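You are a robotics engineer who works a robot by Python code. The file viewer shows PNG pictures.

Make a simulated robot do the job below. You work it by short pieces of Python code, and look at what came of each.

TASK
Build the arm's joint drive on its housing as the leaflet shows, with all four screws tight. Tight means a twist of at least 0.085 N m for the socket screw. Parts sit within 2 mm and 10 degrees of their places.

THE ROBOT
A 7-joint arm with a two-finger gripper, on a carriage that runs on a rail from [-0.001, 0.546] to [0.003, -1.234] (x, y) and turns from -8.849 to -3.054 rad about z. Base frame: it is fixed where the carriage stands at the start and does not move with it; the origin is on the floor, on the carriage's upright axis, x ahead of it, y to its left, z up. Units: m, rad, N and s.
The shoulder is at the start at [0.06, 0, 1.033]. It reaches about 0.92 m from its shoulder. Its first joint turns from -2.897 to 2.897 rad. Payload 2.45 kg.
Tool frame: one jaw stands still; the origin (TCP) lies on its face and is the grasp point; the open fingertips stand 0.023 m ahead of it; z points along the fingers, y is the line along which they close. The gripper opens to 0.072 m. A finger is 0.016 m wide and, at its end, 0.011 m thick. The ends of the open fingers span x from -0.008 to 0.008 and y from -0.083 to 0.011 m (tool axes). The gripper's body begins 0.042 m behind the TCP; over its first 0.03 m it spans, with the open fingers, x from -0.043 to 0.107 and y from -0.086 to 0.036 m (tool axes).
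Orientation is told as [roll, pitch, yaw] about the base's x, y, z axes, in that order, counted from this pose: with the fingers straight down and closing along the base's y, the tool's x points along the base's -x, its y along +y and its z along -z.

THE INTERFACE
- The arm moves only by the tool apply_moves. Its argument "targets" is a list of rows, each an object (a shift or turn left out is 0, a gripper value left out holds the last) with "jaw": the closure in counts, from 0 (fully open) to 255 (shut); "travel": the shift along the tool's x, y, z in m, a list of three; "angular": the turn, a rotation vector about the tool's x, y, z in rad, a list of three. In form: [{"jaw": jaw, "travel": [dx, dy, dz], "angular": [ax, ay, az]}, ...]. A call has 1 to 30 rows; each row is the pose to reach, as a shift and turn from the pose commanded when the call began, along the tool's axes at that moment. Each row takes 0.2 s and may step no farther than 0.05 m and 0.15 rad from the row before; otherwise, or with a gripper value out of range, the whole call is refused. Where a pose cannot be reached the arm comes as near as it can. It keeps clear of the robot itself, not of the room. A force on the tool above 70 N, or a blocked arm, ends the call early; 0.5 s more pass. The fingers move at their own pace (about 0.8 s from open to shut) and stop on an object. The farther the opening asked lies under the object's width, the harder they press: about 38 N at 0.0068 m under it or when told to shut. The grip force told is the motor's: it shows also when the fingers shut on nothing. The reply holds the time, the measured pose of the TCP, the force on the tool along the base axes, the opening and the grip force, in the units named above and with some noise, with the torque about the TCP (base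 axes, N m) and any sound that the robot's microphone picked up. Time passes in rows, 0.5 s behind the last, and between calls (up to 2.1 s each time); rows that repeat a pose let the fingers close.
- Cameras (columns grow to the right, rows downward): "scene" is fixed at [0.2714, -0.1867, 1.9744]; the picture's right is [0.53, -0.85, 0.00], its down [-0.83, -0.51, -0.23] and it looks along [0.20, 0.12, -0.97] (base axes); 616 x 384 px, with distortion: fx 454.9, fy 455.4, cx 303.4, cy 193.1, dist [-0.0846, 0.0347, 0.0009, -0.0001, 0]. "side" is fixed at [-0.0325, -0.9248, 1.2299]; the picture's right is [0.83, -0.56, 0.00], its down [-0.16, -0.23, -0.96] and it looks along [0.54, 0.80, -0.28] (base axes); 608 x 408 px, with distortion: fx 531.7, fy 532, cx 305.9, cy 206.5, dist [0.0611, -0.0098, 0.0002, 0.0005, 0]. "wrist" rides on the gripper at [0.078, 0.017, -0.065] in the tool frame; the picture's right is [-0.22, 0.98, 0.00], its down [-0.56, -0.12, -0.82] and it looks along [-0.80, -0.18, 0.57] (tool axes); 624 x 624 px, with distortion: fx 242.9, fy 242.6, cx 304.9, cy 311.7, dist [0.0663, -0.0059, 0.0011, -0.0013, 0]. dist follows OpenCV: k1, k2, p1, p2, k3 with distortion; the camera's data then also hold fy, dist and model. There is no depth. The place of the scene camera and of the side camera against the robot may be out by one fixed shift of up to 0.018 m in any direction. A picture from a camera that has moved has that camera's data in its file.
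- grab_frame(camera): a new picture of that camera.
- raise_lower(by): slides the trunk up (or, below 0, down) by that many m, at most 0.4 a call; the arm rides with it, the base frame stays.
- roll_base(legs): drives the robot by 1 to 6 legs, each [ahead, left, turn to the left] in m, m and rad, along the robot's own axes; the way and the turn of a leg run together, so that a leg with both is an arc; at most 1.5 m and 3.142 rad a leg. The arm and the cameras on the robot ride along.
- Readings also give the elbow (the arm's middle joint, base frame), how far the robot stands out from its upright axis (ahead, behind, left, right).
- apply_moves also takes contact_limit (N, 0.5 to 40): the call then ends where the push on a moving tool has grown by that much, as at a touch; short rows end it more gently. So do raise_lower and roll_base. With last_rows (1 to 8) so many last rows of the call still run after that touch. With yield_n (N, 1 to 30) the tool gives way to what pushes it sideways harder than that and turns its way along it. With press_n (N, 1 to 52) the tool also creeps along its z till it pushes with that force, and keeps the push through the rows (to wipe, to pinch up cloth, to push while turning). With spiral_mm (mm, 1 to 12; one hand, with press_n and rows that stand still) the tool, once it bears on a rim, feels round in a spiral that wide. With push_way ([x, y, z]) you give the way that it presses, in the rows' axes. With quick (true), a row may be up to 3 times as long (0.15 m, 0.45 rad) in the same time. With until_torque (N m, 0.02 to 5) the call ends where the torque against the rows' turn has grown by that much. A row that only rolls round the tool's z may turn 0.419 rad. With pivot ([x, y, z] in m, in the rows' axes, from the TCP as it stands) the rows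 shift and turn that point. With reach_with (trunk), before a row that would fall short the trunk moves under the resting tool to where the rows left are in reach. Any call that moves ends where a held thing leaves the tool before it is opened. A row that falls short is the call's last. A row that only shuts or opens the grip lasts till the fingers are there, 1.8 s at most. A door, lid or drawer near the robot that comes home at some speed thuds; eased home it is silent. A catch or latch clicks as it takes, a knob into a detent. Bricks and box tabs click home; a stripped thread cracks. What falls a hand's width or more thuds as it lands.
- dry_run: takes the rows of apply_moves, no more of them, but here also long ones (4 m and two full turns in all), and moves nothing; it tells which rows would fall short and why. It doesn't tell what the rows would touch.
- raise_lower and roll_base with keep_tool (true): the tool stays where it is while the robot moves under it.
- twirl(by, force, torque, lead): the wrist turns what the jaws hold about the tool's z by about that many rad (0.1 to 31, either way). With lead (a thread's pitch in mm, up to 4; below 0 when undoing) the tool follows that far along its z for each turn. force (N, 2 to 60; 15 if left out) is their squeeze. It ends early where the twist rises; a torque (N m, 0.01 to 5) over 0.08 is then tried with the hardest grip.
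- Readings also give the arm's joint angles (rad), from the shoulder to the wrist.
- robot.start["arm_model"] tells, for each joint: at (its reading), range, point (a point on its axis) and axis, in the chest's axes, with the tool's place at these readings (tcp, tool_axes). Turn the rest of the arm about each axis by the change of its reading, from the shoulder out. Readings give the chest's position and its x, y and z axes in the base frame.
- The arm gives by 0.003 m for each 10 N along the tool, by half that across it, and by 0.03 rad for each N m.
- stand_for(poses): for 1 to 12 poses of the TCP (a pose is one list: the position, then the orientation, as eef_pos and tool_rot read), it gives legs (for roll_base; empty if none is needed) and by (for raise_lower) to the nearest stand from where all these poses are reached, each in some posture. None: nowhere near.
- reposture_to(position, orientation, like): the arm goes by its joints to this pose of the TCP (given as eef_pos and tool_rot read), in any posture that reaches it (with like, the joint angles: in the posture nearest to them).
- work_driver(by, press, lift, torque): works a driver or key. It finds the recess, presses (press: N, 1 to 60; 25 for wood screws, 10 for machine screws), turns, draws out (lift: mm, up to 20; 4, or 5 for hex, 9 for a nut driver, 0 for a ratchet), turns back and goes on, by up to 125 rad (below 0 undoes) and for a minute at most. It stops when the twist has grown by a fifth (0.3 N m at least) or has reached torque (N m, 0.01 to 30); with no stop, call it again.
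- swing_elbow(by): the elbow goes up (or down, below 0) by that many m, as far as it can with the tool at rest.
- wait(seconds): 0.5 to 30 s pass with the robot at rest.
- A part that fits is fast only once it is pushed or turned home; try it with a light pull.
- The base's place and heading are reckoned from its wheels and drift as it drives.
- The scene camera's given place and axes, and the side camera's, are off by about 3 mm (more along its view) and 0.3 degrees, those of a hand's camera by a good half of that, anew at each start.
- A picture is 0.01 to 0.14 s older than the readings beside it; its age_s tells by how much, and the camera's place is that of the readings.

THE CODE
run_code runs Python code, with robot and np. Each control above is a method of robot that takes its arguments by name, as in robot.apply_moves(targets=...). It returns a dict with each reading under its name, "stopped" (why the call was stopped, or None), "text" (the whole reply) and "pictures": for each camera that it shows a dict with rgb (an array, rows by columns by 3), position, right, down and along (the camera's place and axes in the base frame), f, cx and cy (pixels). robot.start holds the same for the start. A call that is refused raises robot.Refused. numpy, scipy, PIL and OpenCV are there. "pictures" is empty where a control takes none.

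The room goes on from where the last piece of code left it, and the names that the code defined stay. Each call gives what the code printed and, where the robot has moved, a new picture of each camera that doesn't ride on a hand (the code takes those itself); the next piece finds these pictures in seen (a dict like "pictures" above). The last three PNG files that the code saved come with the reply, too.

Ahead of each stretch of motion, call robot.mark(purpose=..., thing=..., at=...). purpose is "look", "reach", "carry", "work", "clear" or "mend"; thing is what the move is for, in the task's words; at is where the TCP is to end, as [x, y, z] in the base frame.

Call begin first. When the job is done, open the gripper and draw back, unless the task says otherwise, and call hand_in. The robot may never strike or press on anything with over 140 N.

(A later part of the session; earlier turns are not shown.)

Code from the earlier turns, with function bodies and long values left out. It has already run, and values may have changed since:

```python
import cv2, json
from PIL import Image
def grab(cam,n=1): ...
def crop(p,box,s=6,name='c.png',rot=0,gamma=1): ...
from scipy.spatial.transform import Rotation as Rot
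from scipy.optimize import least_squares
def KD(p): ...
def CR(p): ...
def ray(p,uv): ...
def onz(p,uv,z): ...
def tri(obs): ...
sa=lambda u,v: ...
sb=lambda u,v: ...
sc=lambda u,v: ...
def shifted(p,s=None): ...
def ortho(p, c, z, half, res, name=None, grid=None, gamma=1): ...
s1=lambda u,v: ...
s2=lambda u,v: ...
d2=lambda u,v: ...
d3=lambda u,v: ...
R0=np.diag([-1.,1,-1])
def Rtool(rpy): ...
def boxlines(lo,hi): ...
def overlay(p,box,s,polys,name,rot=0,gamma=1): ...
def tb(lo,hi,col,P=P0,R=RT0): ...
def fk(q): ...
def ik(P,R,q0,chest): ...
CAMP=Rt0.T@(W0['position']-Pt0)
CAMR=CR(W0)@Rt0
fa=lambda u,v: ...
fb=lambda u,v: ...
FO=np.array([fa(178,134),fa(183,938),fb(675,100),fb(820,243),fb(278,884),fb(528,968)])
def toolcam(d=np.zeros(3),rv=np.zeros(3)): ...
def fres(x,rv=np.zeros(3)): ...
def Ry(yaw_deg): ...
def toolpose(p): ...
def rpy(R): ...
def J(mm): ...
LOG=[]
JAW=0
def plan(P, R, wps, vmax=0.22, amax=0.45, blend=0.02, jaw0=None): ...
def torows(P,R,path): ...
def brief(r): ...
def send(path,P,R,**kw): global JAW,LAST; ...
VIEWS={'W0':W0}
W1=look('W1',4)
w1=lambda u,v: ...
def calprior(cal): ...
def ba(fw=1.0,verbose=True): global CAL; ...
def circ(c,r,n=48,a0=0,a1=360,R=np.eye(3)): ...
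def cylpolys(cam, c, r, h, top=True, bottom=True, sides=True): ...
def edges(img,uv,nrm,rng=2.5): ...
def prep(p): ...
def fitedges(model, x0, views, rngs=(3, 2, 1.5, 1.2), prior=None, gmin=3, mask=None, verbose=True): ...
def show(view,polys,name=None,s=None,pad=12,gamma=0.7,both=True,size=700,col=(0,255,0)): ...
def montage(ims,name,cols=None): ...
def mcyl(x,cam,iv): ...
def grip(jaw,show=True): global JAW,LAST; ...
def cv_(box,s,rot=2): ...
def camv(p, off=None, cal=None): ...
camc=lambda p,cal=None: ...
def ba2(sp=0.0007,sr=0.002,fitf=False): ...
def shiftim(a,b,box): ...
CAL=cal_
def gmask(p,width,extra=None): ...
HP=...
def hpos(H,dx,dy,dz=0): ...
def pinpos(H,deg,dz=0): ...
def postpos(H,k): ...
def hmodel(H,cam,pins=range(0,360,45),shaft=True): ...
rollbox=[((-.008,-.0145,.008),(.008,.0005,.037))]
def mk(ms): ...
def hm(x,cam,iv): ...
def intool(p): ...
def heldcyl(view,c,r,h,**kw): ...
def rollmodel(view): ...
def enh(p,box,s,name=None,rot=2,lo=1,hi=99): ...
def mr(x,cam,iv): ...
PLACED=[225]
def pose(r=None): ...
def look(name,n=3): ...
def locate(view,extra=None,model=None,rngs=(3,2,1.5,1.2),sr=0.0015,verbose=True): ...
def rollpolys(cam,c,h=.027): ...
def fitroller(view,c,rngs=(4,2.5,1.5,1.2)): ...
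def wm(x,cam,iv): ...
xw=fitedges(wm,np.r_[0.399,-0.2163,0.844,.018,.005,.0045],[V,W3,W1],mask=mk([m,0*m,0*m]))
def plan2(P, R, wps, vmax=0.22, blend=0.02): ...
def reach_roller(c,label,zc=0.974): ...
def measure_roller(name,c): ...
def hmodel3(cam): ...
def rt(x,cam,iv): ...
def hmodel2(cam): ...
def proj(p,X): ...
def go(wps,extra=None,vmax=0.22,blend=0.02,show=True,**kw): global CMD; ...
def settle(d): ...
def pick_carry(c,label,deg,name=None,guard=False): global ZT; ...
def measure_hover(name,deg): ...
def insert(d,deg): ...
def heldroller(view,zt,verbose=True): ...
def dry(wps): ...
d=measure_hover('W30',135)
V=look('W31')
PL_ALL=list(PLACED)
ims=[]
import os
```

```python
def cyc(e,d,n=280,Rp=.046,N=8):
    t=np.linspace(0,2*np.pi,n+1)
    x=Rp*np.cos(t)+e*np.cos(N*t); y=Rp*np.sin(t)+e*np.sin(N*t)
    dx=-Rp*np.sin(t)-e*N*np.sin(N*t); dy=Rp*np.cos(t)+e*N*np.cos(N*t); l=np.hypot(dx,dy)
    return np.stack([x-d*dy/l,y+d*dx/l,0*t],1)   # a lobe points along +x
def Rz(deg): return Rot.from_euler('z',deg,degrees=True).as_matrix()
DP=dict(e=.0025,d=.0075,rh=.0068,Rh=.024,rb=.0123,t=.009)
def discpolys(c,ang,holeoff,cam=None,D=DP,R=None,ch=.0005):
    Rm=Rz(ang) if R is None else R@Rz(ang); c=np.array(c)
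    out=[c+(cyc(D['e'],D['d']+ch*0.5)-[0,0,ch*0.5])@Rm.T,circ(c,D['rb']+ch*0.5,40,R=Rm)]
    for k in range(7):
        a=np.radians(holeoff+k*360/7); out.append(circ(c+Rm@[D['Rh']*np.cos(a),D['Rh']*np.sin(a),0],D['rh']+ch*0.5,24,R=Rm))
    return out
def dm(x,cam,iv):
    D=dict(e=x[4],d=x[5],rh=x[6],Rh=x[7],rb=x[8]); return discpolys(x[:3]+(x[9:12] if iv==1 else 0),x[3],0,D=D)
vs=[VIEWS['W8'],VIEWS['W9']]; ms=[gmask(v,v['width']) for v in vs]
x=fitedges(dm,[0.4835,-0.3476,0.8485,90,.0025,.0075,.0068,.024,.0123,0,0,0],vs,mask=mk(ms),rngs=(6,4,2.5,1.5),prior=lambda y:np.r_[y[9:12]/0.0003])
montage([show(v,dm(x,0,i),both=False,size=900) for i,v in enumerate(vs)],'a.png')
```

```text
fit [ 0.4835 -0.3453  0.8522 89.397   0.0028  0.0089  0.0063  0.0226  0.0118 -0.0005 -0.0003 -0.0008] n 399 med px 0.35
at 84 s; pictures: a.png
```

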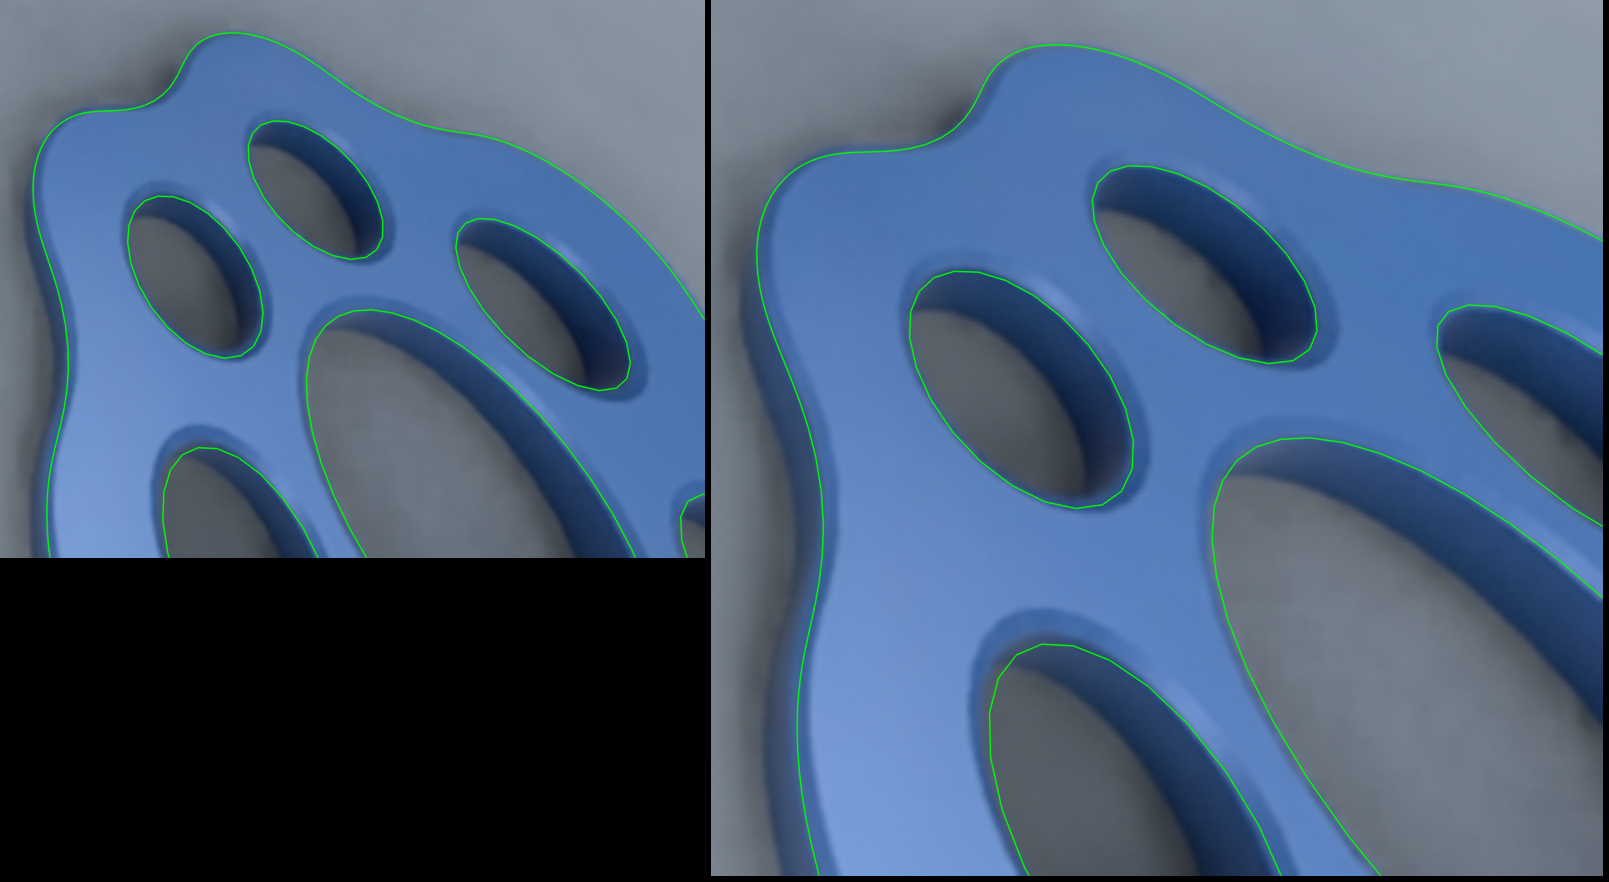

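```python
def discpolys(c,ang,holeoff,D=DP,R=None,ch=.0008):
    Rm=Rz(ang) if R is None else R@Rz(ang); c=np.array(c); dn=Rm@[0,0,-ch]
    out=[c+(cyc(D['e'],D['d']+ch*0.4)-[0,0,ch*0.4])@Rm.T,circ(c+dn,D['rb'],40,R=Rm)]
    for k in range(7):
        a=np.radians(holeoff+k*360/7); out.append(circ(c+dn+Rm@[D['Rh']*np.cos(a),D['Rh']*np.sin(a),0],D['rh'],24,R=Rm))
    return out
for zz in (0.847,0.848,0.849):
    vs=[VIEWS['W8'],VIEWS['W9'],VIEWS['W1'],VIEWS['W0']]; ms=[gmask(vs[0],.0224),gmask(vs[1],.012),gmask(vs[2],.0235),gmask(vs[3],.072)]
    def dm(x,cam,iv):
        D=dict(e=x[3],d=x[4],rh=x[5],Rh=x[6],rb=x[7]); return discpolys(np.r_[x[:2]+(x[6+2*iv:8+2*iv] if iv else 0),zz],x[2],0,D=D)
    x=fitedges(dm,[0.4835,-0.3476,89.5,.003,.0073,.0066,.0235,.0123]+[0]*6,vs,mask=mk(ms),rngs=(8,5,3,2,1.5),prior=lambda y:y[8:]/0.002)
    if zz==0.848: xb=x.copy(); ims=[show(v,dm(x,0,i),both=False,size=640) for i,v in enumerate(vs[:3])]
montage(ims,'a.png')
C=cyc(.003,.0074,2800)[:,:2]*1000
best=[]
for ang in np.arange(0,25.8,2.57):
    Cr=C@Rz(ang)[:2,:2].T; row=[]
    for x0 in (-24,-20,-16,-12,0,12,14,16,18,20,22,24):
        s=Cr[np.abs(Cr[:,0]-x0)<8]; row.append(s[:,1].max()-s[:,1].min())
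    print(round(ang,1),np.round(row,1))
```

```text
fit [ 0.4835 -0.3486 89.3577  0.003   0.0071  0.0069  0.0239  0.0128 -0.0005 -0.0008  0.0014 -0.0002  0.0021  0.0013] n 963 med px 0.28
fit [ 0.4834 -0.3479 89.1098  0.003   0.0073  0.0068  0.0237  0.0127 -0.0006 -0.0005  0.0006 -0.0001  0.0012  0.0007] n 966 med px 0.26
fit [ 0.4835 -0.3473 88.8908  0.0029  0.0076  0.0068  0.0234  0.0125 -0.0006 -0.0003 -0.0004 -0.      0.0002  0.0003] n 953 med px 0.22
0.0 [73.1 79.1 81.5 81.8 81.8 72.8 70.7 70.7 70.7 70.7 70.7 70.7]
2.6 [72.7 78.9 81.4 81.7 81.7 73.6 72.1 70.9 70.7 70.7 70.7 70.7]
5.1 [71.4 78.2 80.9 81.5 81.5 75.6 73.8 72.2 71.1 70.5 70.5 70.5]
7.7 [70.6 77.  80.1 81.2 81.1 77.2 75.8 73.9 72.1 71.1 70.4 70.2]
10.3 [70.2 75.2 79.  80.6 80.4 78.6 77.5 75.8 73.7 72.  70.9 70. ]
12.8 [70.1 73.4 77.6 79.7 79.6 79.7 78.9 77.6 75.7 73.4 71.5 70.1]
15.4 [70.  72.  75.8 78.6 80.4 80.6 80.  79.  77.5 75.2 72.5 70.2]
18.0 [70.2 71.1 73.9 77.2 81.1 81.2 80.8 80.1 78.9 77.  73.9 70.7]
20.6 [70.5 70.5 72.2 75.6 81.5 81.5 81.4 80.9 79.9 78.2 75.5 71.4]
23.1 [70.7 70.7 71.  73.6 81.7 81.7 81.7 81.4 80.5 78.9 76.5 72.7]
25.7 [70.7 70.7 70.7 72.8 81.8 81.8 81.8 81.5 80.7 79.1 76.8 73.2]
at 84 s; pictures: a.png
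```

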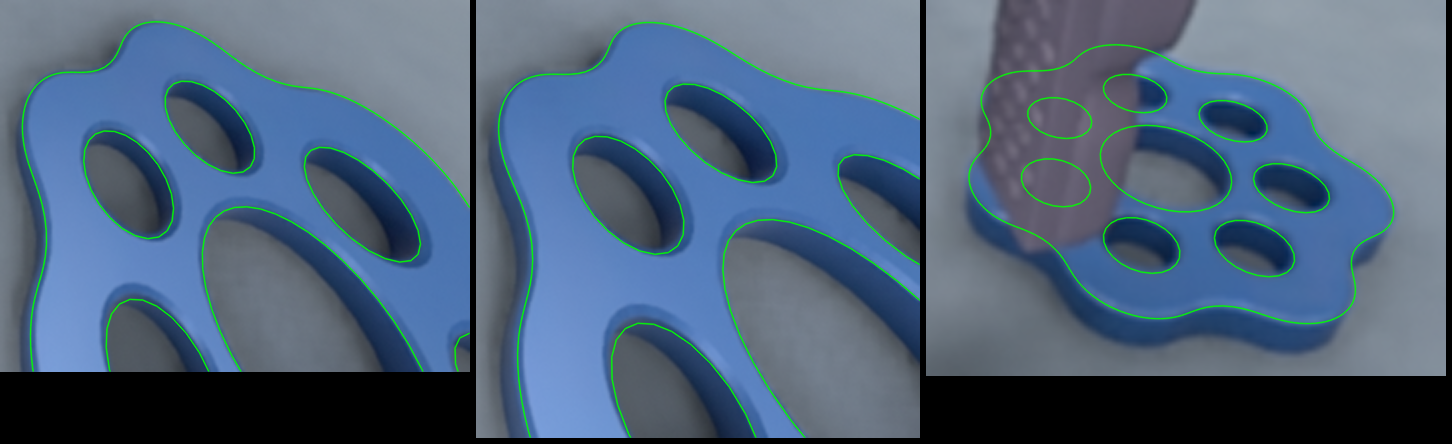

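```python
HP['z']-=0.0006; HP['cx']+=0.0003
CP=dict(r=.012,e=.003,rs=.0053,fl=.0033,t=.009)
def dhole(rs,fl,n=30):
    a=np.degrees(np.arccos(fl/rs)); arc=circ([0,0,0],rs,n,a+6,360-a-6)
    return [arc,np.linspace([fl,-np.sqrt(rs*rs-fl*fl)*.85,0],[fl,np.sqrt(rs*rs-fl*fl)*.85,0],14)]
def campolys(cam,c,ang,sgn,C=CP,R=None,ch=.0008,bottom=True):
    # c: centre of the top face's outer circle, ang: direction the flat faces, sgn +1: flat toward the thick side
    Rm=Rz(ang) if R is None else R@Rz(ang); c=np.array(c); up=Rm[:,2]
    h=c-sgn*C['e']*Rm[:,0]
    out=[h-up*ch+p@Rm.T for p in dhole(C['rs'],C['fl'])]
    out+=cylpolys(cam,c-up*ch*.4,C['r']-ch*.4,C['t']-ch*.8,top='far',bottom=bottom,sides=False)
    return out
V=VIEWS['W6']; vs=[V,W1,VIEWS['W28']]
def cm(x,cam,iv):
    C=dict(r=x[4],e=x[5],rs=x[6],fl=x[7],t=x[8]); return campolys(cam,x[:3]+(np.r_[x[7+2*iv:9+2*iv],0] if iv else 0),x[3],1,C)
x=fitedges(cm,[0.4105,-0.1345,0.8475,54,.012,.003,.0053,.0033,.009,0,0,0,0],vs,rngs=(5,3,2,1.5),prior=lambda y:np.r_[y[9:]/0.002,(y[2]-y[8]-0.8385)/0.00005])
montage([show(v,cm(x,camc(v),i),size=480) for i,v in enumerate(vs)],'a.png',2)
```

```text
code53:5: RuntimeWarning: invalid value encountered in arccos
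  a=np.degrees(np.arccos(fl/rs)); arc=circ([0,0,0],rs,n,a+6,360-a-6)
code53:6: RuntimeWarning: invalid value encountered in sqrt
  return [arc,np.linspace([fl,-np.sqrt(rs*rs-fl*fl)*.85,0],[fl,np.sqrt(rs*rs-fl*fl)*.85,0],14)]
fit [ 0.4107 -0.1341  0.8482 53.7524  0.0121  0.0029  0.0053  0.003   0.0097  0.0006  0.0009  0.0015 -0.001 ] n 221 med px 0.19
at 84 s; pictures: a.png
```

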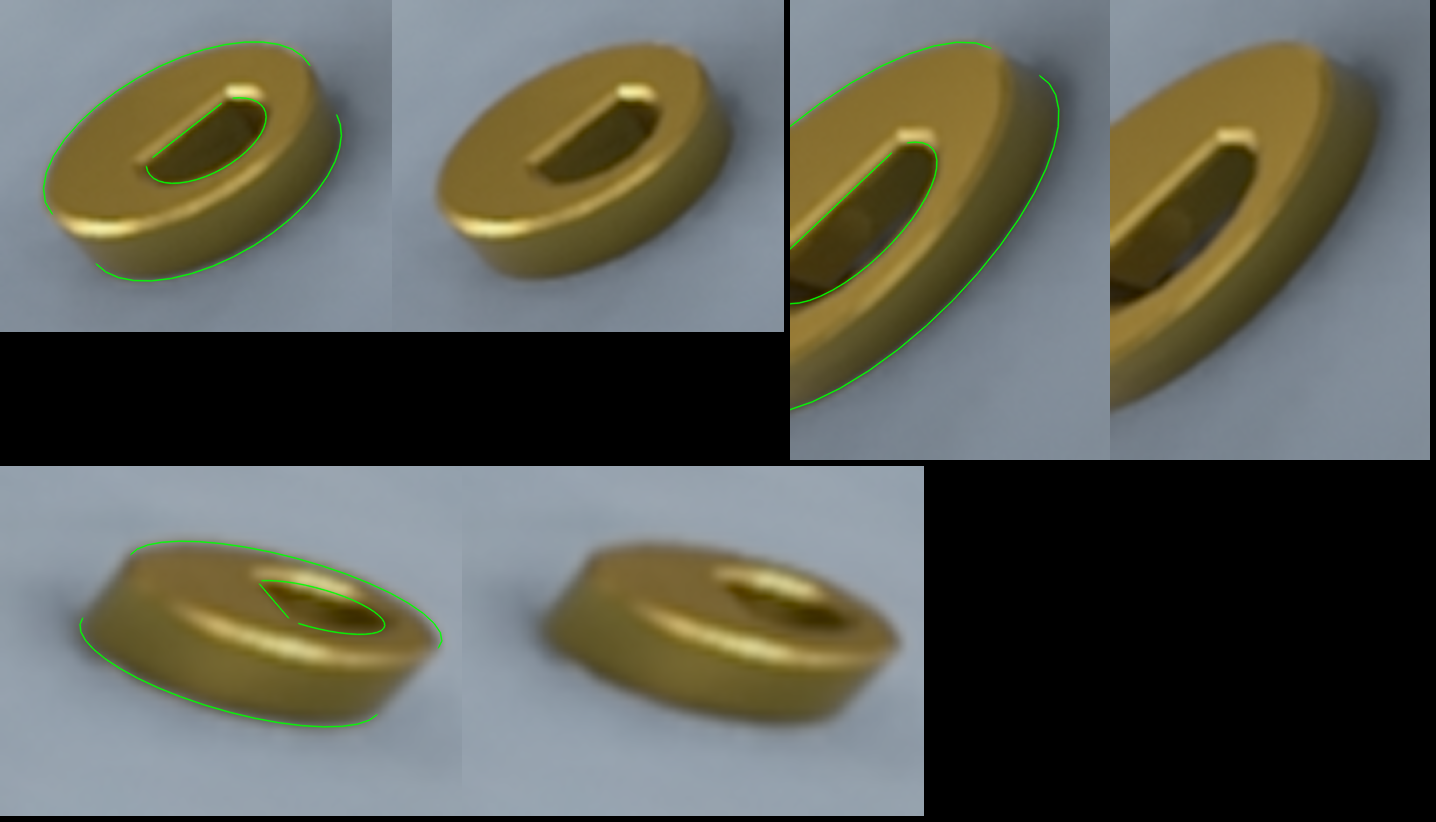

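```python
CP.update(fl=.003,t=.0097)
P,R=pose(); CMD=(P-[.0002,-.0004,.0007],Rot.from_euler('xyz',[.15,.25,0],degrees=True).as_matrix()@R0)
TZ=0.8384
def tcp_for(c,yaw,loc):
    # TCP that puts point c at loc (tool axes)
    return np.array(c)-Ry(yaw)@np.array(loc)
brass=np.array([0.4107,-0.1341,0.848])
g=tcp_for(brass,36,[0,-.0145,.015]); h=g+[0,0,.017]
P=CMD[0]
robot.mark(purpose='clear',thing='roller 8',at=[P[0],P[1]+.0012,0.975])
grip(J(23),show=False)
robot.mark(purpose='reach',thing='brass cam',at=g.round(4).tolist())
r=go([{'p':P+[0,.0012,.003],'v':.04,'b':.001},{'p':[P[0],P[1]+.0012,.976],'R':Ry(0),'b':.008},{'p':[g[0],g[1],.976],'R':Ry(30),'b':.03,'jaw':J(34)},{'p':h+[0,0,.02],'R':Ry(36),'b':.005},{'p':h,'v':.06}],extra=[J(34)])
V=look('W32')
def fitcam(V,c,ang,sgn,freez=False):
    m=gmask(V,V['width']); 
    x=fitedges(lambda x,cam,iv:campolys(cam,np.r_[x[:2],c[2]],x[2],sgn),np.r_[c[:2],ang],[V],mask=mk([m]),rngs=(5,3,2,1.5)); return np.r_[x[:2],c[2]],x[2]
c2,a2=fitcam(V,brass,53.8,1); P,R=pose(); print(c2,a2,R.T@(c2-P))
montage([show(V,campolys(camc(V),c2,a2,1),size=500),crop(V,(0,0,624,400),2,None,rot=2,gamma=.8)],'a.png')
```

```text
12 rows t=87.6 F=[0.4, 0.3, 0.2] T=[-0.04, 0.0, 0.05] w=0.0336 gf=0.0 stop=None | at [ 0.4005 -0.1211  0.8797] [-0.15 -0.27 36.1 ] err mm [-1.65  1.3  -0.35]
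fit [ 0.4124 -0.1323 56.6015] n 80 med px 0.19
[ 0.4124 -0.1323  0.848 ] 56.601507525393316 [-0.0028 -0.016   0.0317]
at 88 s; pictures: scene, side
```

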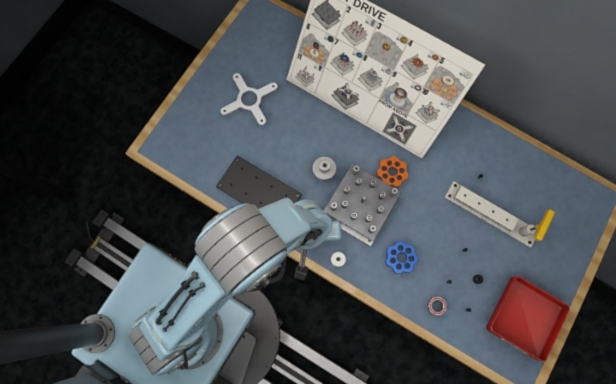

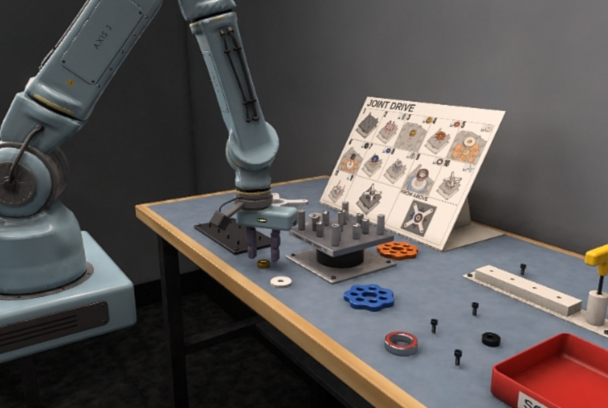

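```python
NP=[0]
def nm():
    NP[0]+=1; return 'p%03d.png'%NP[0]
print(LAST['eef_pos'],LAST['tool_rot'],toolpose(V)[0],rpy(toolpose(V)[1]),pose()[0],CMD[0],LAST['joint angles'])
print(V['age_s'])
# all stops so far: reading minus joint model
import re
def parse(t):
    d={}
    for l in t.split('\n'):
        k,_,v=l.partition(': ')
        try: d[k]=json.loads(v)
        except: pass
    return d
E=[]
for t in LOG:
    d_=parse(t); p_,_=pose(d_); E.append(np.r_[p_,(np.array(d_['eef_pos'])-p_)*1000])
E=np.array(E); print(E[:,3:].mean(0),E[:,3:].std(0)); print(E[-8:])
montage([show(V,campolys(camc(V),c2,a2,1),size=500),overlay(camc(V),(0,0,624,400),2,[(p,(0,255,0)) for p in hmodel2(camc(V))+wm(xw,camc(V),0)],None,rot=2,gamma=.8)],nm())
```

```text
[0.4001, -0.1218, 0.8794] [-0.001, -0.005, 0.627] [ 0.4008 -0.1217  0.8802] [-0.0947 -0.21   35.8673] [ 0.4005 -0.1211  0.8797] [ 0.4022 -0.1224  0.88  ] [0.389, 0.531, 0.058, 2.344, -0.18, 0.305, -0.946]
0.041
[0.4878 0.431  0.1699] [0.6606 0.6552 0.54  ]
[[ 0.5401 -0.1408  0.937   0.9702  0.9354 -0.613 ]
 [ 0.5401 -0.1408  0.937   0.9702  1.0354 -0.713 ]
 [ 0.3712  0.0993  0.9027 -0.4983  0.4867  0.1678]
 [ 0.3727  0.0994  0.8729  0.7678  1.3643  0.5531]
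 [ 0.5101 -0.1555  0.9665 -0.2392 -0.0862  0.7651]
 [ 0.5114 -0.155   0.9336  0.9117  0.2257  0.1133]
 [ 0.5119 -0.1548  0.9341  0.7406  0.2236 -0.4027]
 [ 0.4005 -0.1211  0.8797 -0.4282 -0.7304 -0.2529]]
at 88 s; pictures: none, as the robot has not moved
```

View /workdir/runs/start0/p001.png

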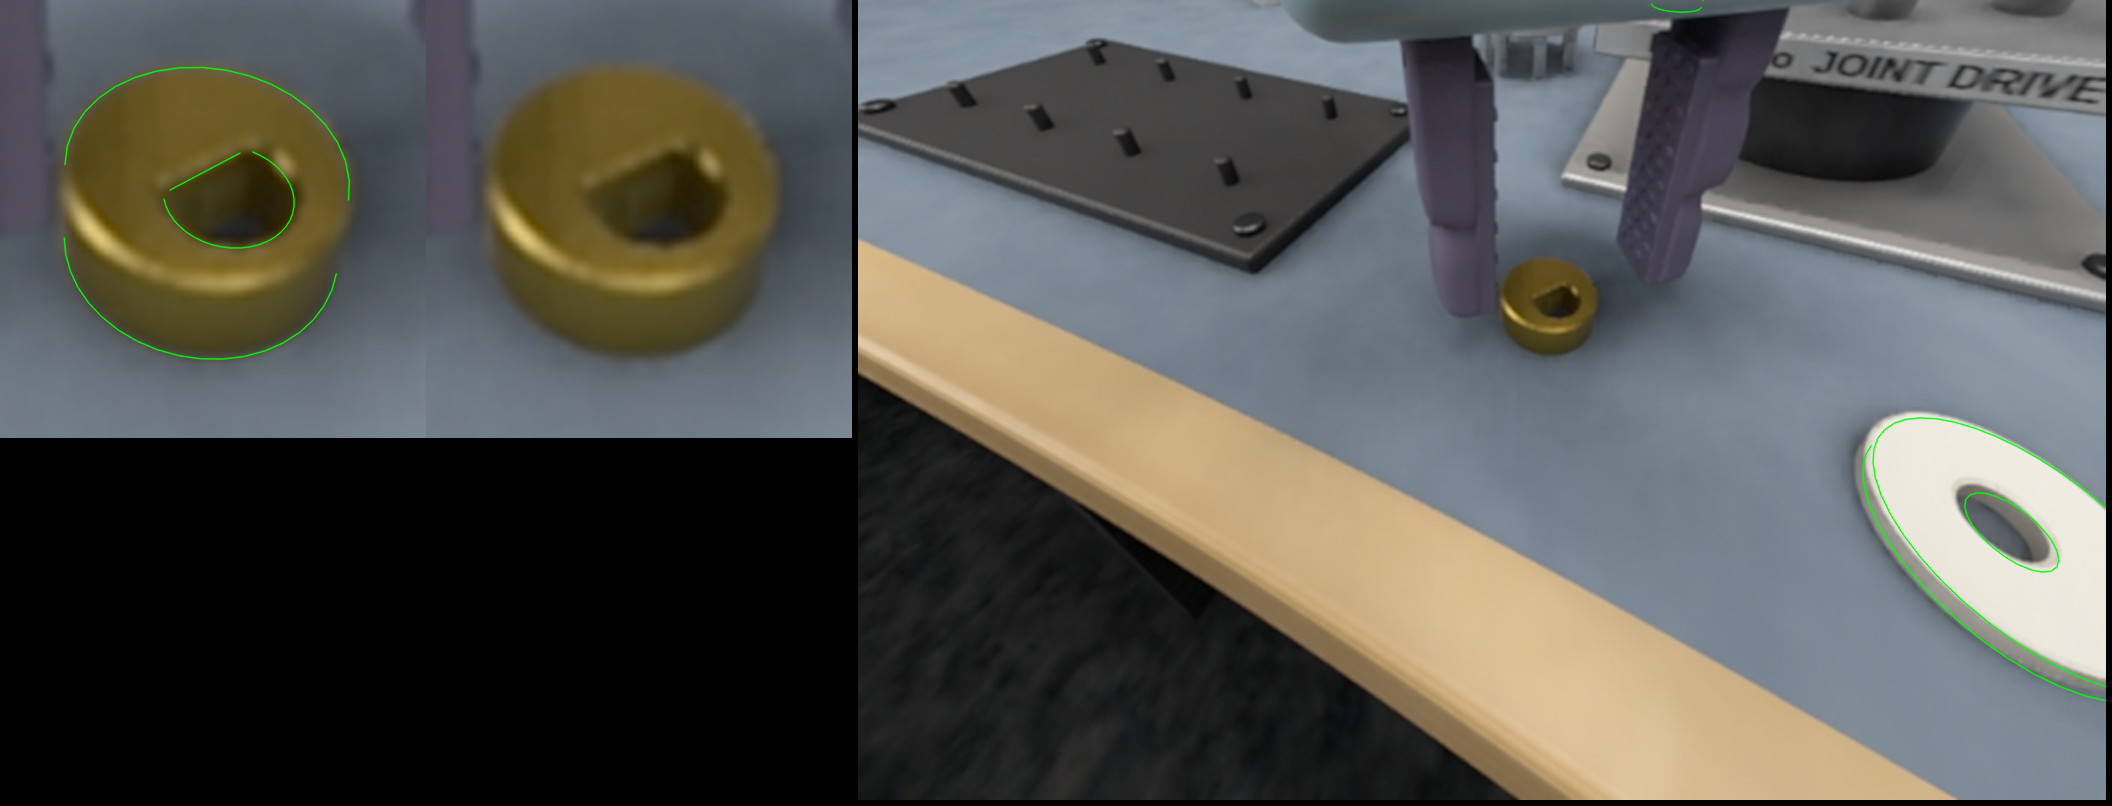

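```python
def montage(ims,name=None,cols=None):
    cols=cols or len(ims); rows=[]
    for i in range(0,len(ims),cols):
        rr=ims[i:i+cols]; h=max(a.shape[0] for a in rr); rows.append(np.hstack([np.pad(a,((0,h-a.shape[0]),(0,6),(0,0))) for a in rr]))
    w=max(a.shape[1] for a in rows); im=np.vstack([np.pad(a,((0,6),(0,w-a.shape[1]),(0,0))) for a in rows])
    s=min(1,1800/max(im.shape[:2]))
    if s<1: im=cv2.resize(im,None,fx=s,fy=s,interpolation=cv2.INTER_AREA)
    Image.fromarray(im).save(nm())
def settle(d,k=0.4):
    e=pose()[0]-CMD[0]; d=np.array(d,float); d[:2]+=(1-k)*e[:2]; return d
P,R=pose(); d=settle(tcp_for(c2,36,[0,-.0135,.0148])-P); C=CMD[0]; ty=Ry(36)[:,1]
r=go([{'p':C+d+ty*.0007+[0,0,.009],'v':.025,'b':.002},{'p':C+d,'v':.025}],extra=[JAW,J(16)],contact_limit=6)
V=look('W33'); c3,a3=fitcam(V,c2,a2,1); P,R=pose(); print(c3,a3,'in tool',R.T@(c3-P))
montage([show(V,campolys(camc(V),c3,a3,1),size=500),crop(V,(100,60,500,400),2,None,rot=2,gamma=.8)])
```

```text
6 rows t=89.9 F=[-0.8, 0.3, 1.0] T=[0.01, -0.02, 0.01] w=0.0224 gf=37.1 stop=None | at [ 0.4041 -0.1215  0.8637] [-0.04 -0.17 35.99] err mm [-0.99  0.41  0.6 ]
fit [ 0.411  -0.132  56.7827] n 54 med px 0.18
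[ 0.411 -0.132  0.848] 56.782725406008055 in tool [ 0.0007 -0.0126  0.0158]
at 90 s; pictures: scene, side, p002.png
```

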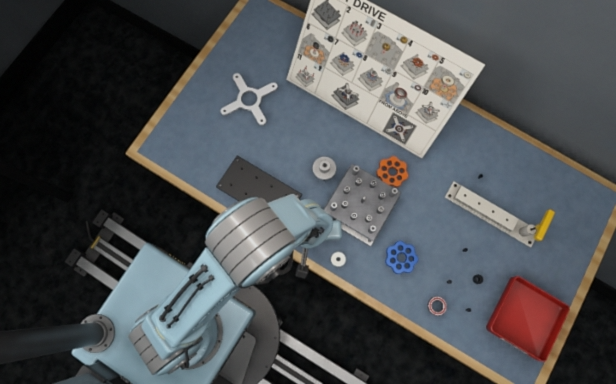

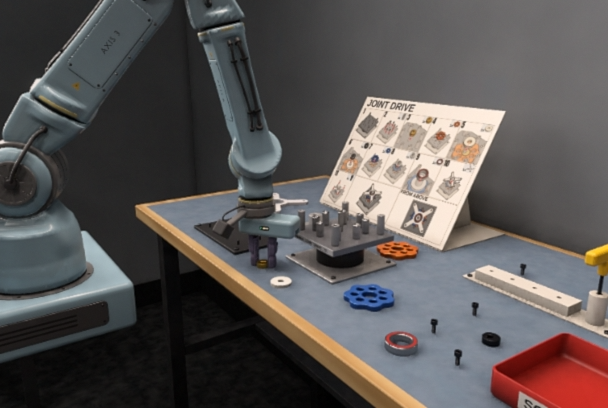

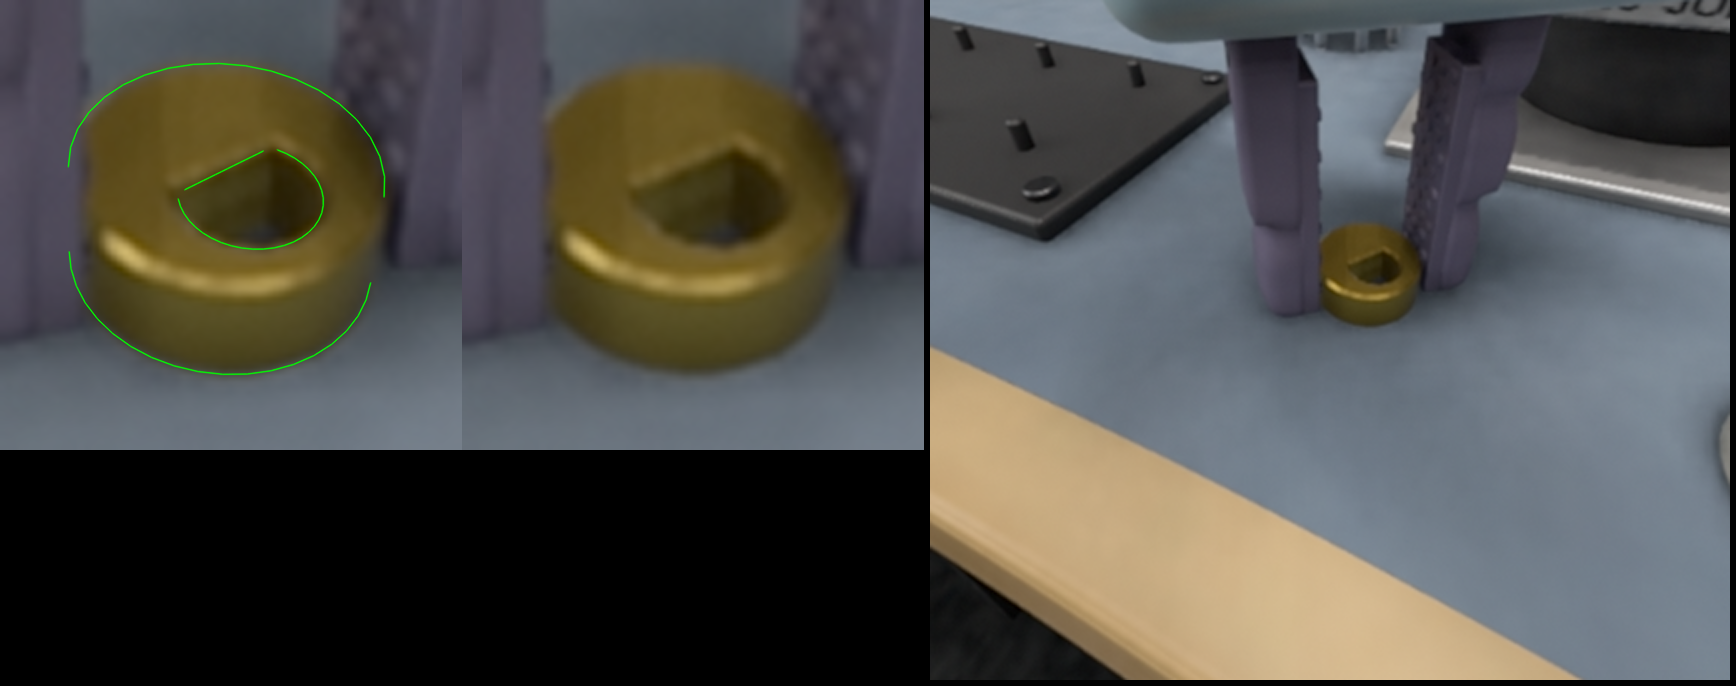

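```python
P,R=pose()
HELD=dict(c=R.T@(c3-P),ang=56.4-rpy(R)[2])
def hole_in_tool(H,sgn):
    d=Ry(0).T@np.array([np.cos(np.radians(H['ang'])),np.sin(np.radians(H['ang'])),0]); return H['c']-sgn*CP['e']*d
yaw=HP['yaw']-90-HELD['ang']; print(yaw)
seat=tcp_for(hpos(HP,0,0,CP['t']),yaw,hole_in_tool(HELD,1)); hov=seat+[0,0,.0385+.004]
robot.mark(purpose='carry',thing='brass cam',at=seat.round(4).tolist())
C=CMD[0]
r=go([{'p':C+[0,0,.05],'b':.01},{'p':[C[0]+.02,C[1]-.01,.99],'R':Ry(0),'b':.04},{'p':hov+[0,0,.022],'R':Ry(yaw+4),'b':.012},{'p':hov,'R':Ry(yaw),'v':.05}],extra=[JAW])
print(LAST['eef_pos'],LAST['joint angles'])
V=look('W34'); cambox=[((-.013,-.025,.014),(.014,0,.027))]
P,R=locate(V,cambox,sr=0.002,rngs=(6,4,2.5,1.5))
montage([overlay(camc(V),(0,0,624,400),3,[(p,(0,255,0)) for p in hmodel2(camc(V))],None,rot=2,gamma=.8)])
```

```text
-110.15535965902234
26 rows t=95.3 F=[0.0, 0.3, -0.6] T=[-0.01, 0.01, 0.0] w=0.0224 gf=36.7 stop=None | at [ 0.5533 -0.2015  0.9652] [   0.21   -0.08 -110.17] err mm [-0.71  1.06 -1.13]
[0.5537, -0.1998, 0.9665] [0.026, 0.688, -0.541, 1.693, 0.162, 1.028, 0.899]
fit [ 0.0033 -0.0004  0.      0.0009 -0.0001  0.0002] n 368 med px 0.36
at 95 s; pictures: scene, side, p003.png
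```

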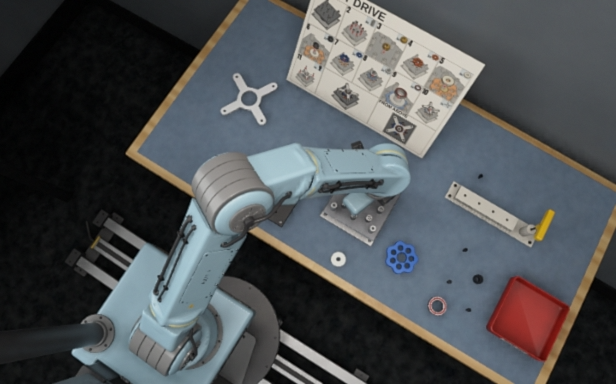

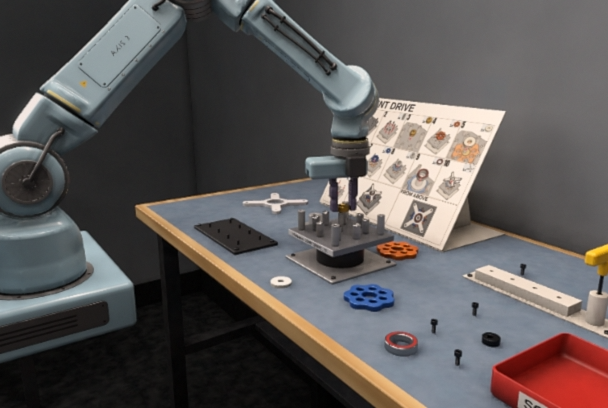

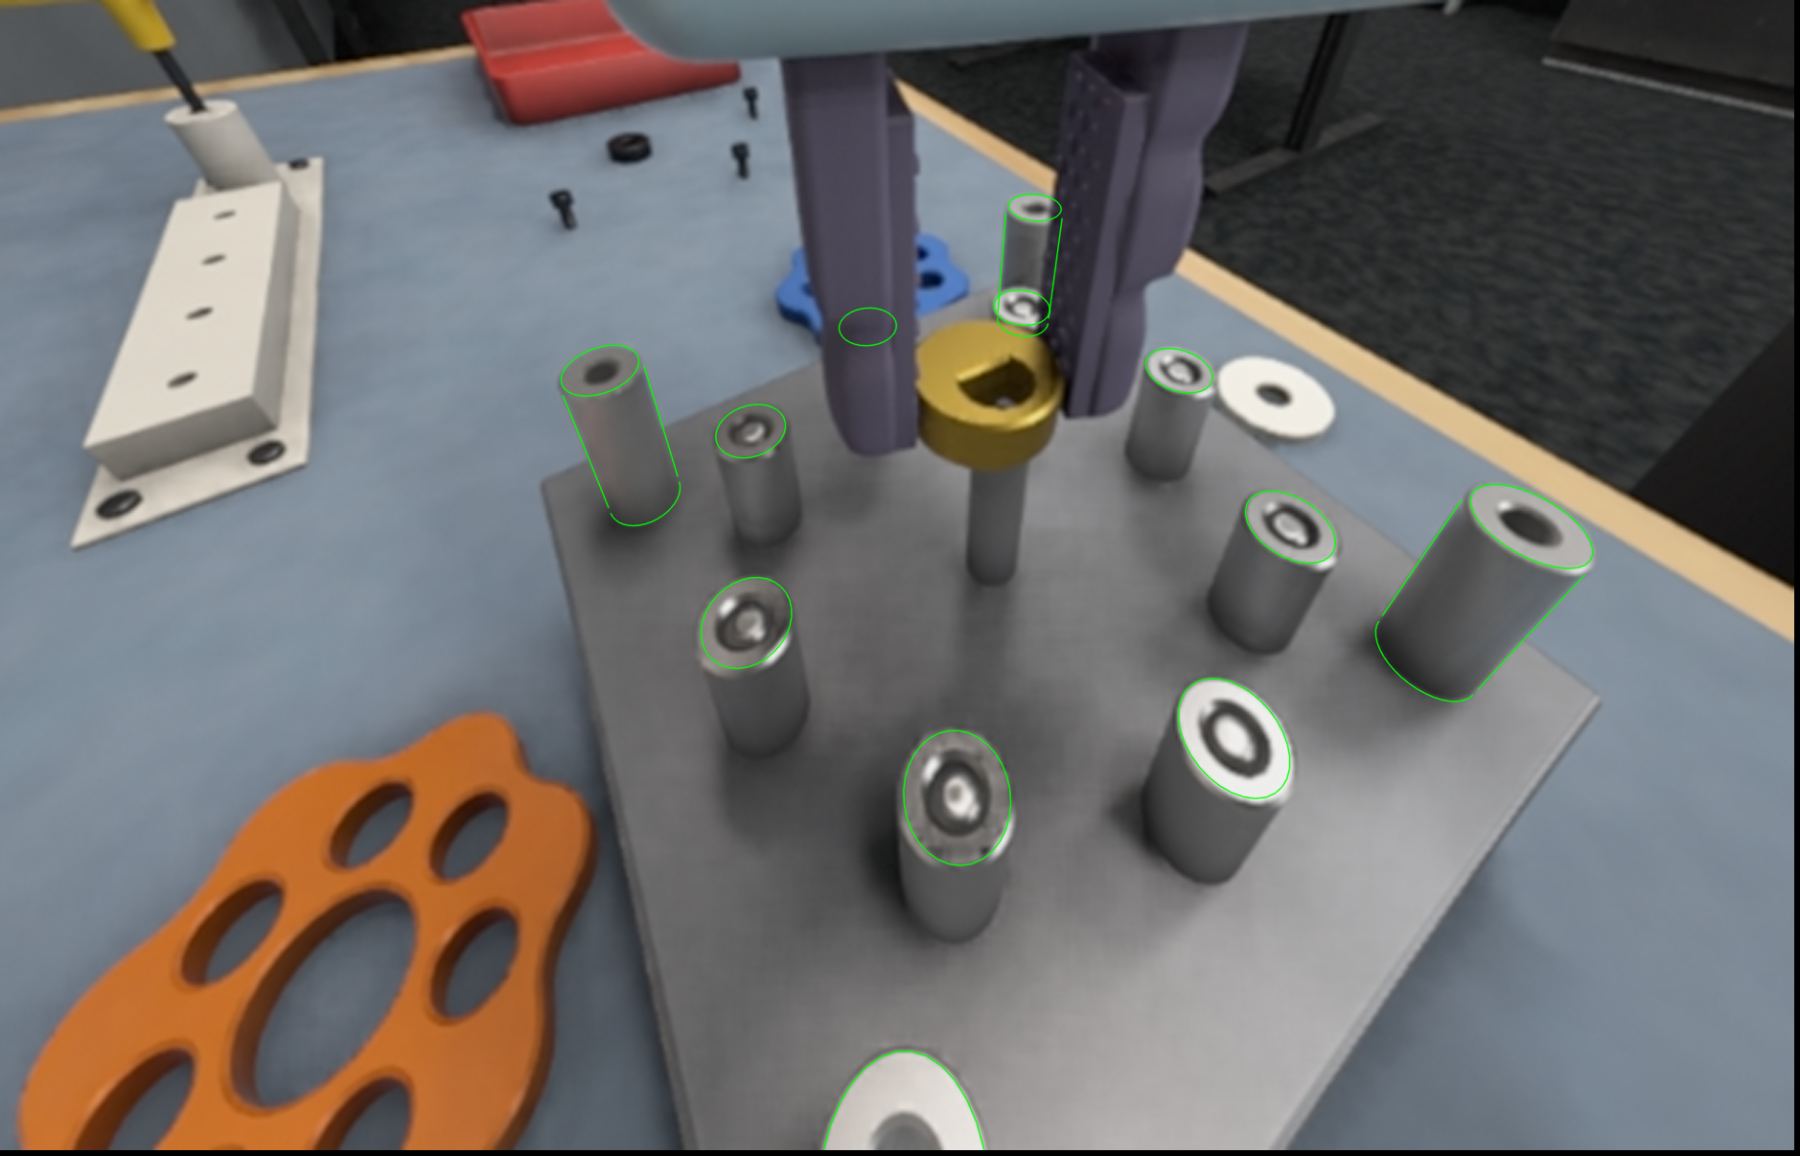

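```python
ims=[]
for k,box in (('W32',(195,225,265,385)),('W2',(215,225,285,385)),('W33',(215,225,285,385)),('W4',(235,225,305,385))):
    ims.append(enh(VIEWS[k],box,6,rot=0,lo=0,hi=85)); print(k,VIEWS[k].get('width'))
montage(ims)
montage([enh(VIEWS['W32'],(290,225,360,385),6,rot=0,lo=0,hi=85),enh(VIEWS['W33'],(290,225,360,385),6,rot=0,lo=0,hi=85)])
```

```text
W32 0.0336
W2 None
W33 0.0224
W4 None
at 95 s; pictures: p004.png, p005.png
```

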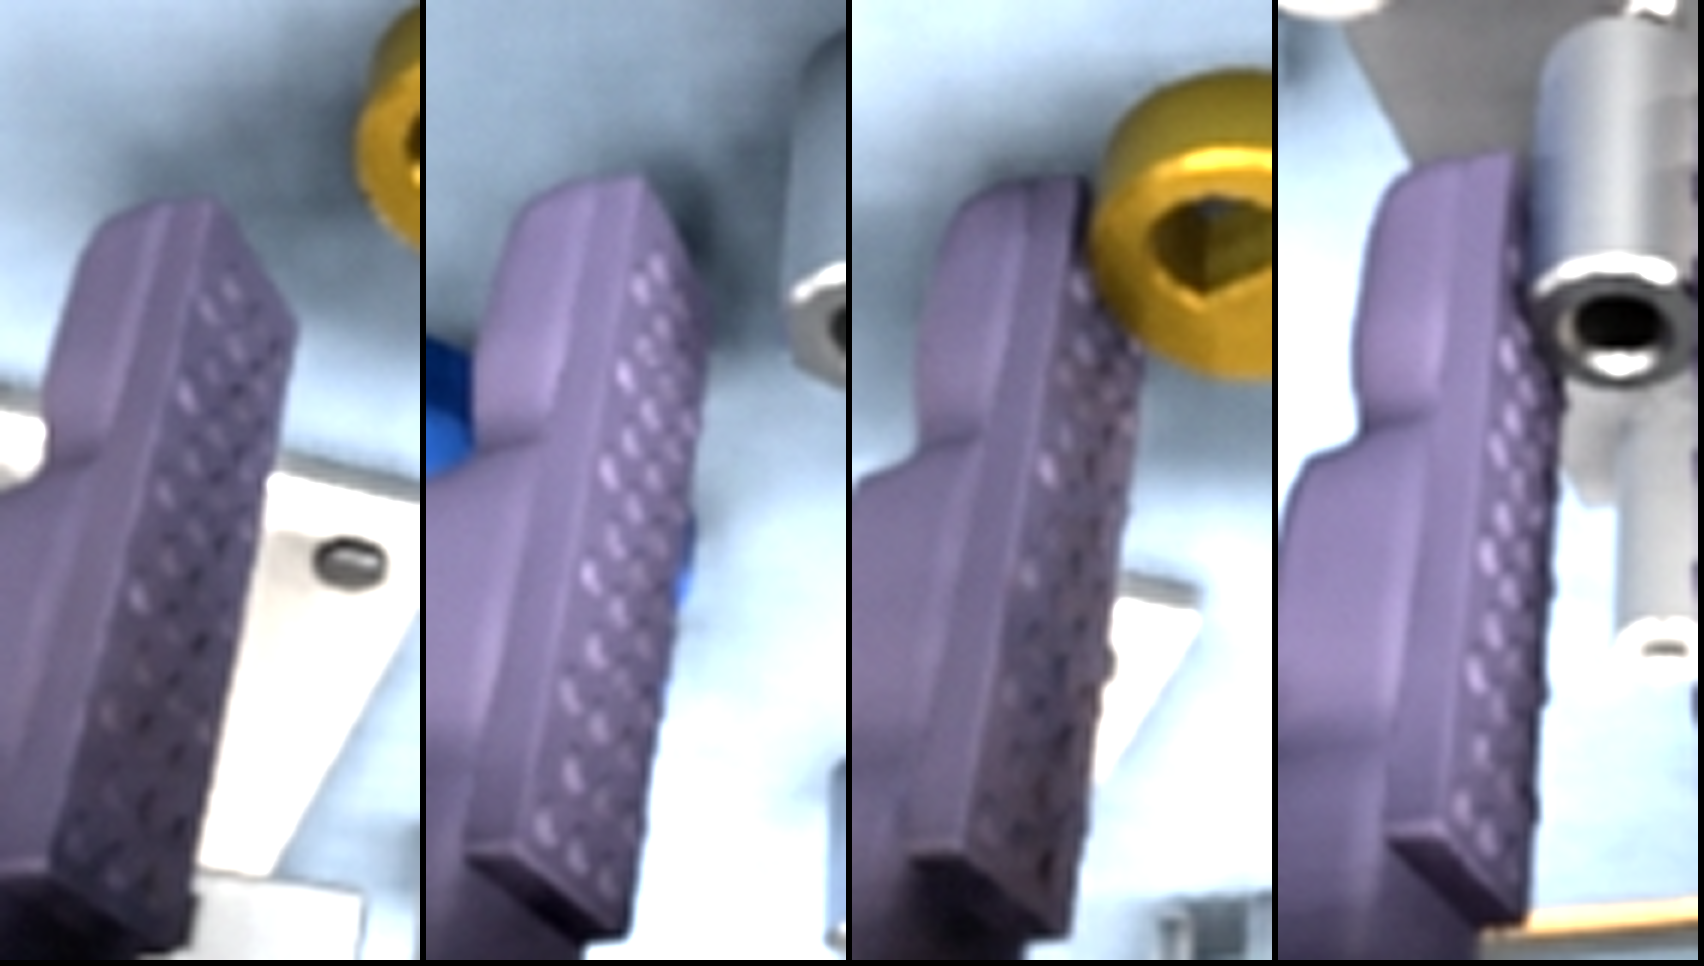

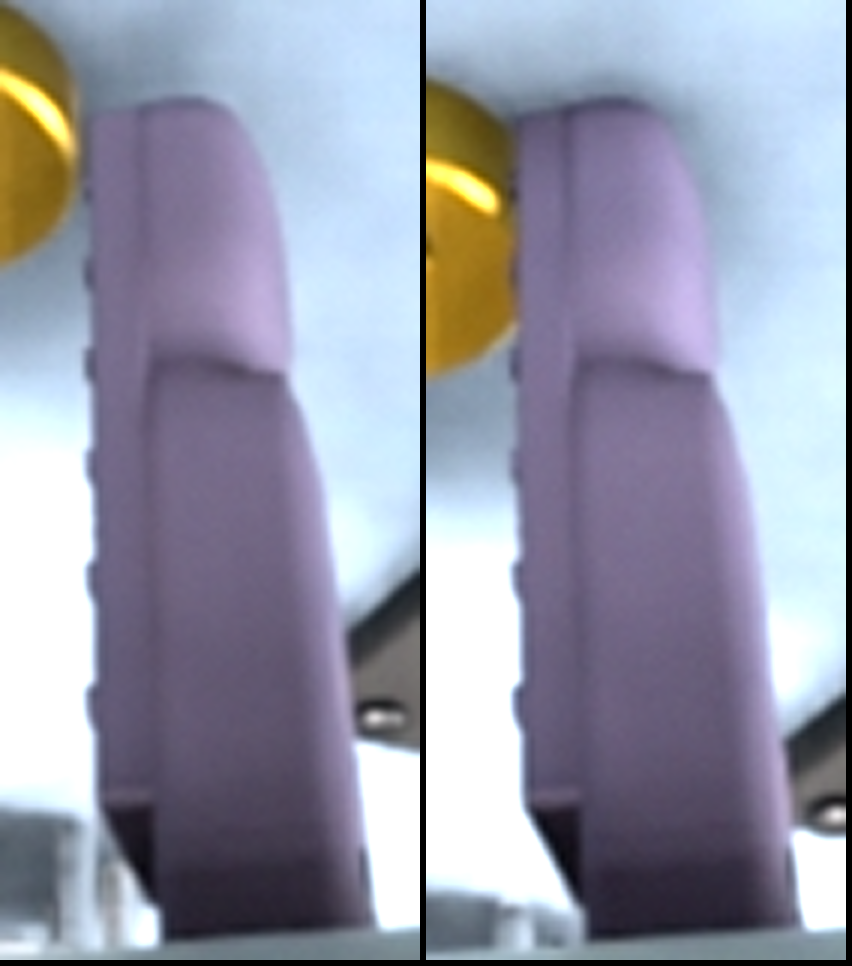

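```python
def px(x0,u,v): return np.array([x0+(u+.5)/6-.5,225+(v+.5)/6-.5])
FD=[(0.072,[FO[2],FO[3],FO[4],FO[5]]),(0.03388,[px(195,211,199),px(195,298,322),px(195,47,868),px(195,188,946)]),(0.0240,[px(215,214,176),px(215,286,305),px(215,94,848),px(215,201,936)])]
def fr(x):
    d=x[:3]; rv=x[3:6]; zt,hw,rec,ztip=x[6:10]; cam=toolcam(d,rv); o=[]
    o.append((proj(cam,np.array([[hw,rec,ztip],[hw,rec,zt]]))-FO[:2]).ravel())
    for w,uv in FD: o.append((proj(cam,np.array([[hw,-w-rec,ztip],[-hw,-w-rec,ztip],[hw,-w-rec,zt],[-hw,-w-rec,zt]]))-np.array(uv)).ravel())
    return np.r_[np.concatenate(o)/0.4,(rv-CAL[3:6])/0.002,(ztip-.023)/1e-5]
s=least_squares(fr,np.r_[CAL[:6],-.03,.0077,0.0005,.023],x_scale=1e-3); sd=np.sqrt(np.diag(np.linalg.inv(s.jac.T@s.jac)))
print((s.x*1000).round(2)); print((sd*1000).round(2)); print((s.fun[:28]*.4).round(1))
cam=toolcam(s.x[:3],s.x[3:6])
for uv in (px(215,225,175),px(235,230,152)): print(onz(cam,uv,.023))
```

```text
[ -1.12  -1.96   3.09  -4.04  -3.29  -0.17 -30.95   7.53   0.64  23.  ]
[0.29 0.15 0.36 1.24 1.6  1.72 0.21 0.07 0.08 0.01]
[-0.1 -0.   0.  -0.3 -0.4  0.5 -0.3 -0.1  1.  -0.5 -0.3 -0.4  0.5 -0.9 -0.1  0.5 -0.1 -0.3 -1.7  1.2  0.3 -0.5  0.3  0.4 -0.   0.   0.6  0.5]
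[ 0.0072 -0.024   0.023 ]
[ 0.0073 -0.0141  0.023 ]
at 95 s; pictures: none, as the robot has not moved
```

```python
PLV={'W7':1,'W10':2,'W11':2,'W14':3,'W14b':3,'W15':3,'W18':4,'W19':4,'W22':5,'W22b':5,'W23':5,'W26':6,'W27':6,'W30':7,'W31':7,'W34':8}
HE=[]
for k,n in PLV.items():
    v=VIEWS[k]; PLACED=PL_ALL[:n]; locate(v,rollbox if n<8 else cambox,sr=0.004,verbose=False,rngs=(6,4,2,1.5) if n==8 else (3,2,1.5,1.2))
    c=camc(v); HE.append((k,v['fk'],np.array(c['position']),CR(c)))
PLACED=list(PL_ALL)
H0=hpos(HP,0,0)
def he(x):
    d=x[:3]; rv=x[3:6]; sh=x[10:13]; Rw=Rot.from_rotvec(x[13:16]).as_matrix(); o=[]
    for k,(P,R),cp,cM in HE:
        wgt=2.0 if k=='W34' else 1.0
        M=CAMR@Rot.from_rotvec(rv).as_matrix().T@R.T; pos=P+R@(CAMP+d)
        cp2=H0+sh+Rw@(cp-H0); cM2=cM@Rw.T
        o+=[wgt*(pos-cp2)/0.0005,wgt*Rot.from_matrix(M.T@cM2).as_rotvec()/0.002]
    return np.r_[np.concatenate(o),fr(x[:10])[:28]*0.7,(x[9]-.023)/1e-5,x[13:15]/0.001]
s=least_squares(he,np.r_[s.x,np.zeros(6)],x_scale=1e-3,loss='soft_l1',f_scale=2); sd=np.sqrt(np.diag(np.linalg.inv(s.jac.T@s.jac)))
print((s.x*1000).round(2)); print((sd*1000).round(2))
for i,h_ in enumerate(HE): print(h_[0],(s.fun[6*i:6*i+3]*.5).round(1),(s.fun[6*i+3:6*i+6]*2).round(1))
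```

```text
[ -0.88  -1.52   2.36  -3.08  -0.56   1.24 -31.36   7.5    0.75  23.    -1.52   1.09   1.82  -0.48  -1.02  -2.65]
[0.19 0.2  0.26 0.62 0.66 2.31 0.21 0.1  0.1  0.01 0.18 0.17 0.28 0.57 0.59 2.32]
W7 [0.7 0.1 0.6] [-0.2  1.6  1.5]
W10 [-0.   0.  -0.1] [ 0.8 -0.1 -2.3]
W11 [-0.2 -0.3 -0.1] [-1.6  0.8 -1.4]
W14 [-0.2 -0.5 -0.4] [ 1.7 -1.4  1.6]
W14b [-0.3 -0.8  0.3] [ 0.5 -3.3  1.2]
W15 [-0.3 -0.5  0.4] [-1.2  0.6 -2.1]
W18 [ 0.  -0.6  0.1] [-0.6  1.3 -0.2]
W19 [ 0.5  0.5 -0.3] [-0.4  2.4  0.7]
W22 [-0.   0.8  0.3] [-3.  -1.9 -1.4]
W22b [ 0.1  0.4 -0.1] [ 2.9  4.8 -0.4]
W23 [-0.   0.  -0.5] [-2.3 -3.9 -2.1]
W26 [ 0.2  0.2 -0.3] [ 0.2 -0.9 -0.7]
W27 [0.1 0.1 0.2] [ 1.   0.1 -3.9]
W30 [ 0.4 -0.6  0.4] [ 0.8 -2.2  2.5]
W31 [-0.1 -0.1 -0.1] [-0.1 -0.5  1.7]
W34 [-0.5  0.6 -0.1] [-0.2 -1.3  1.2]
at 95 s; pictures: none, as the robot has not moved
```

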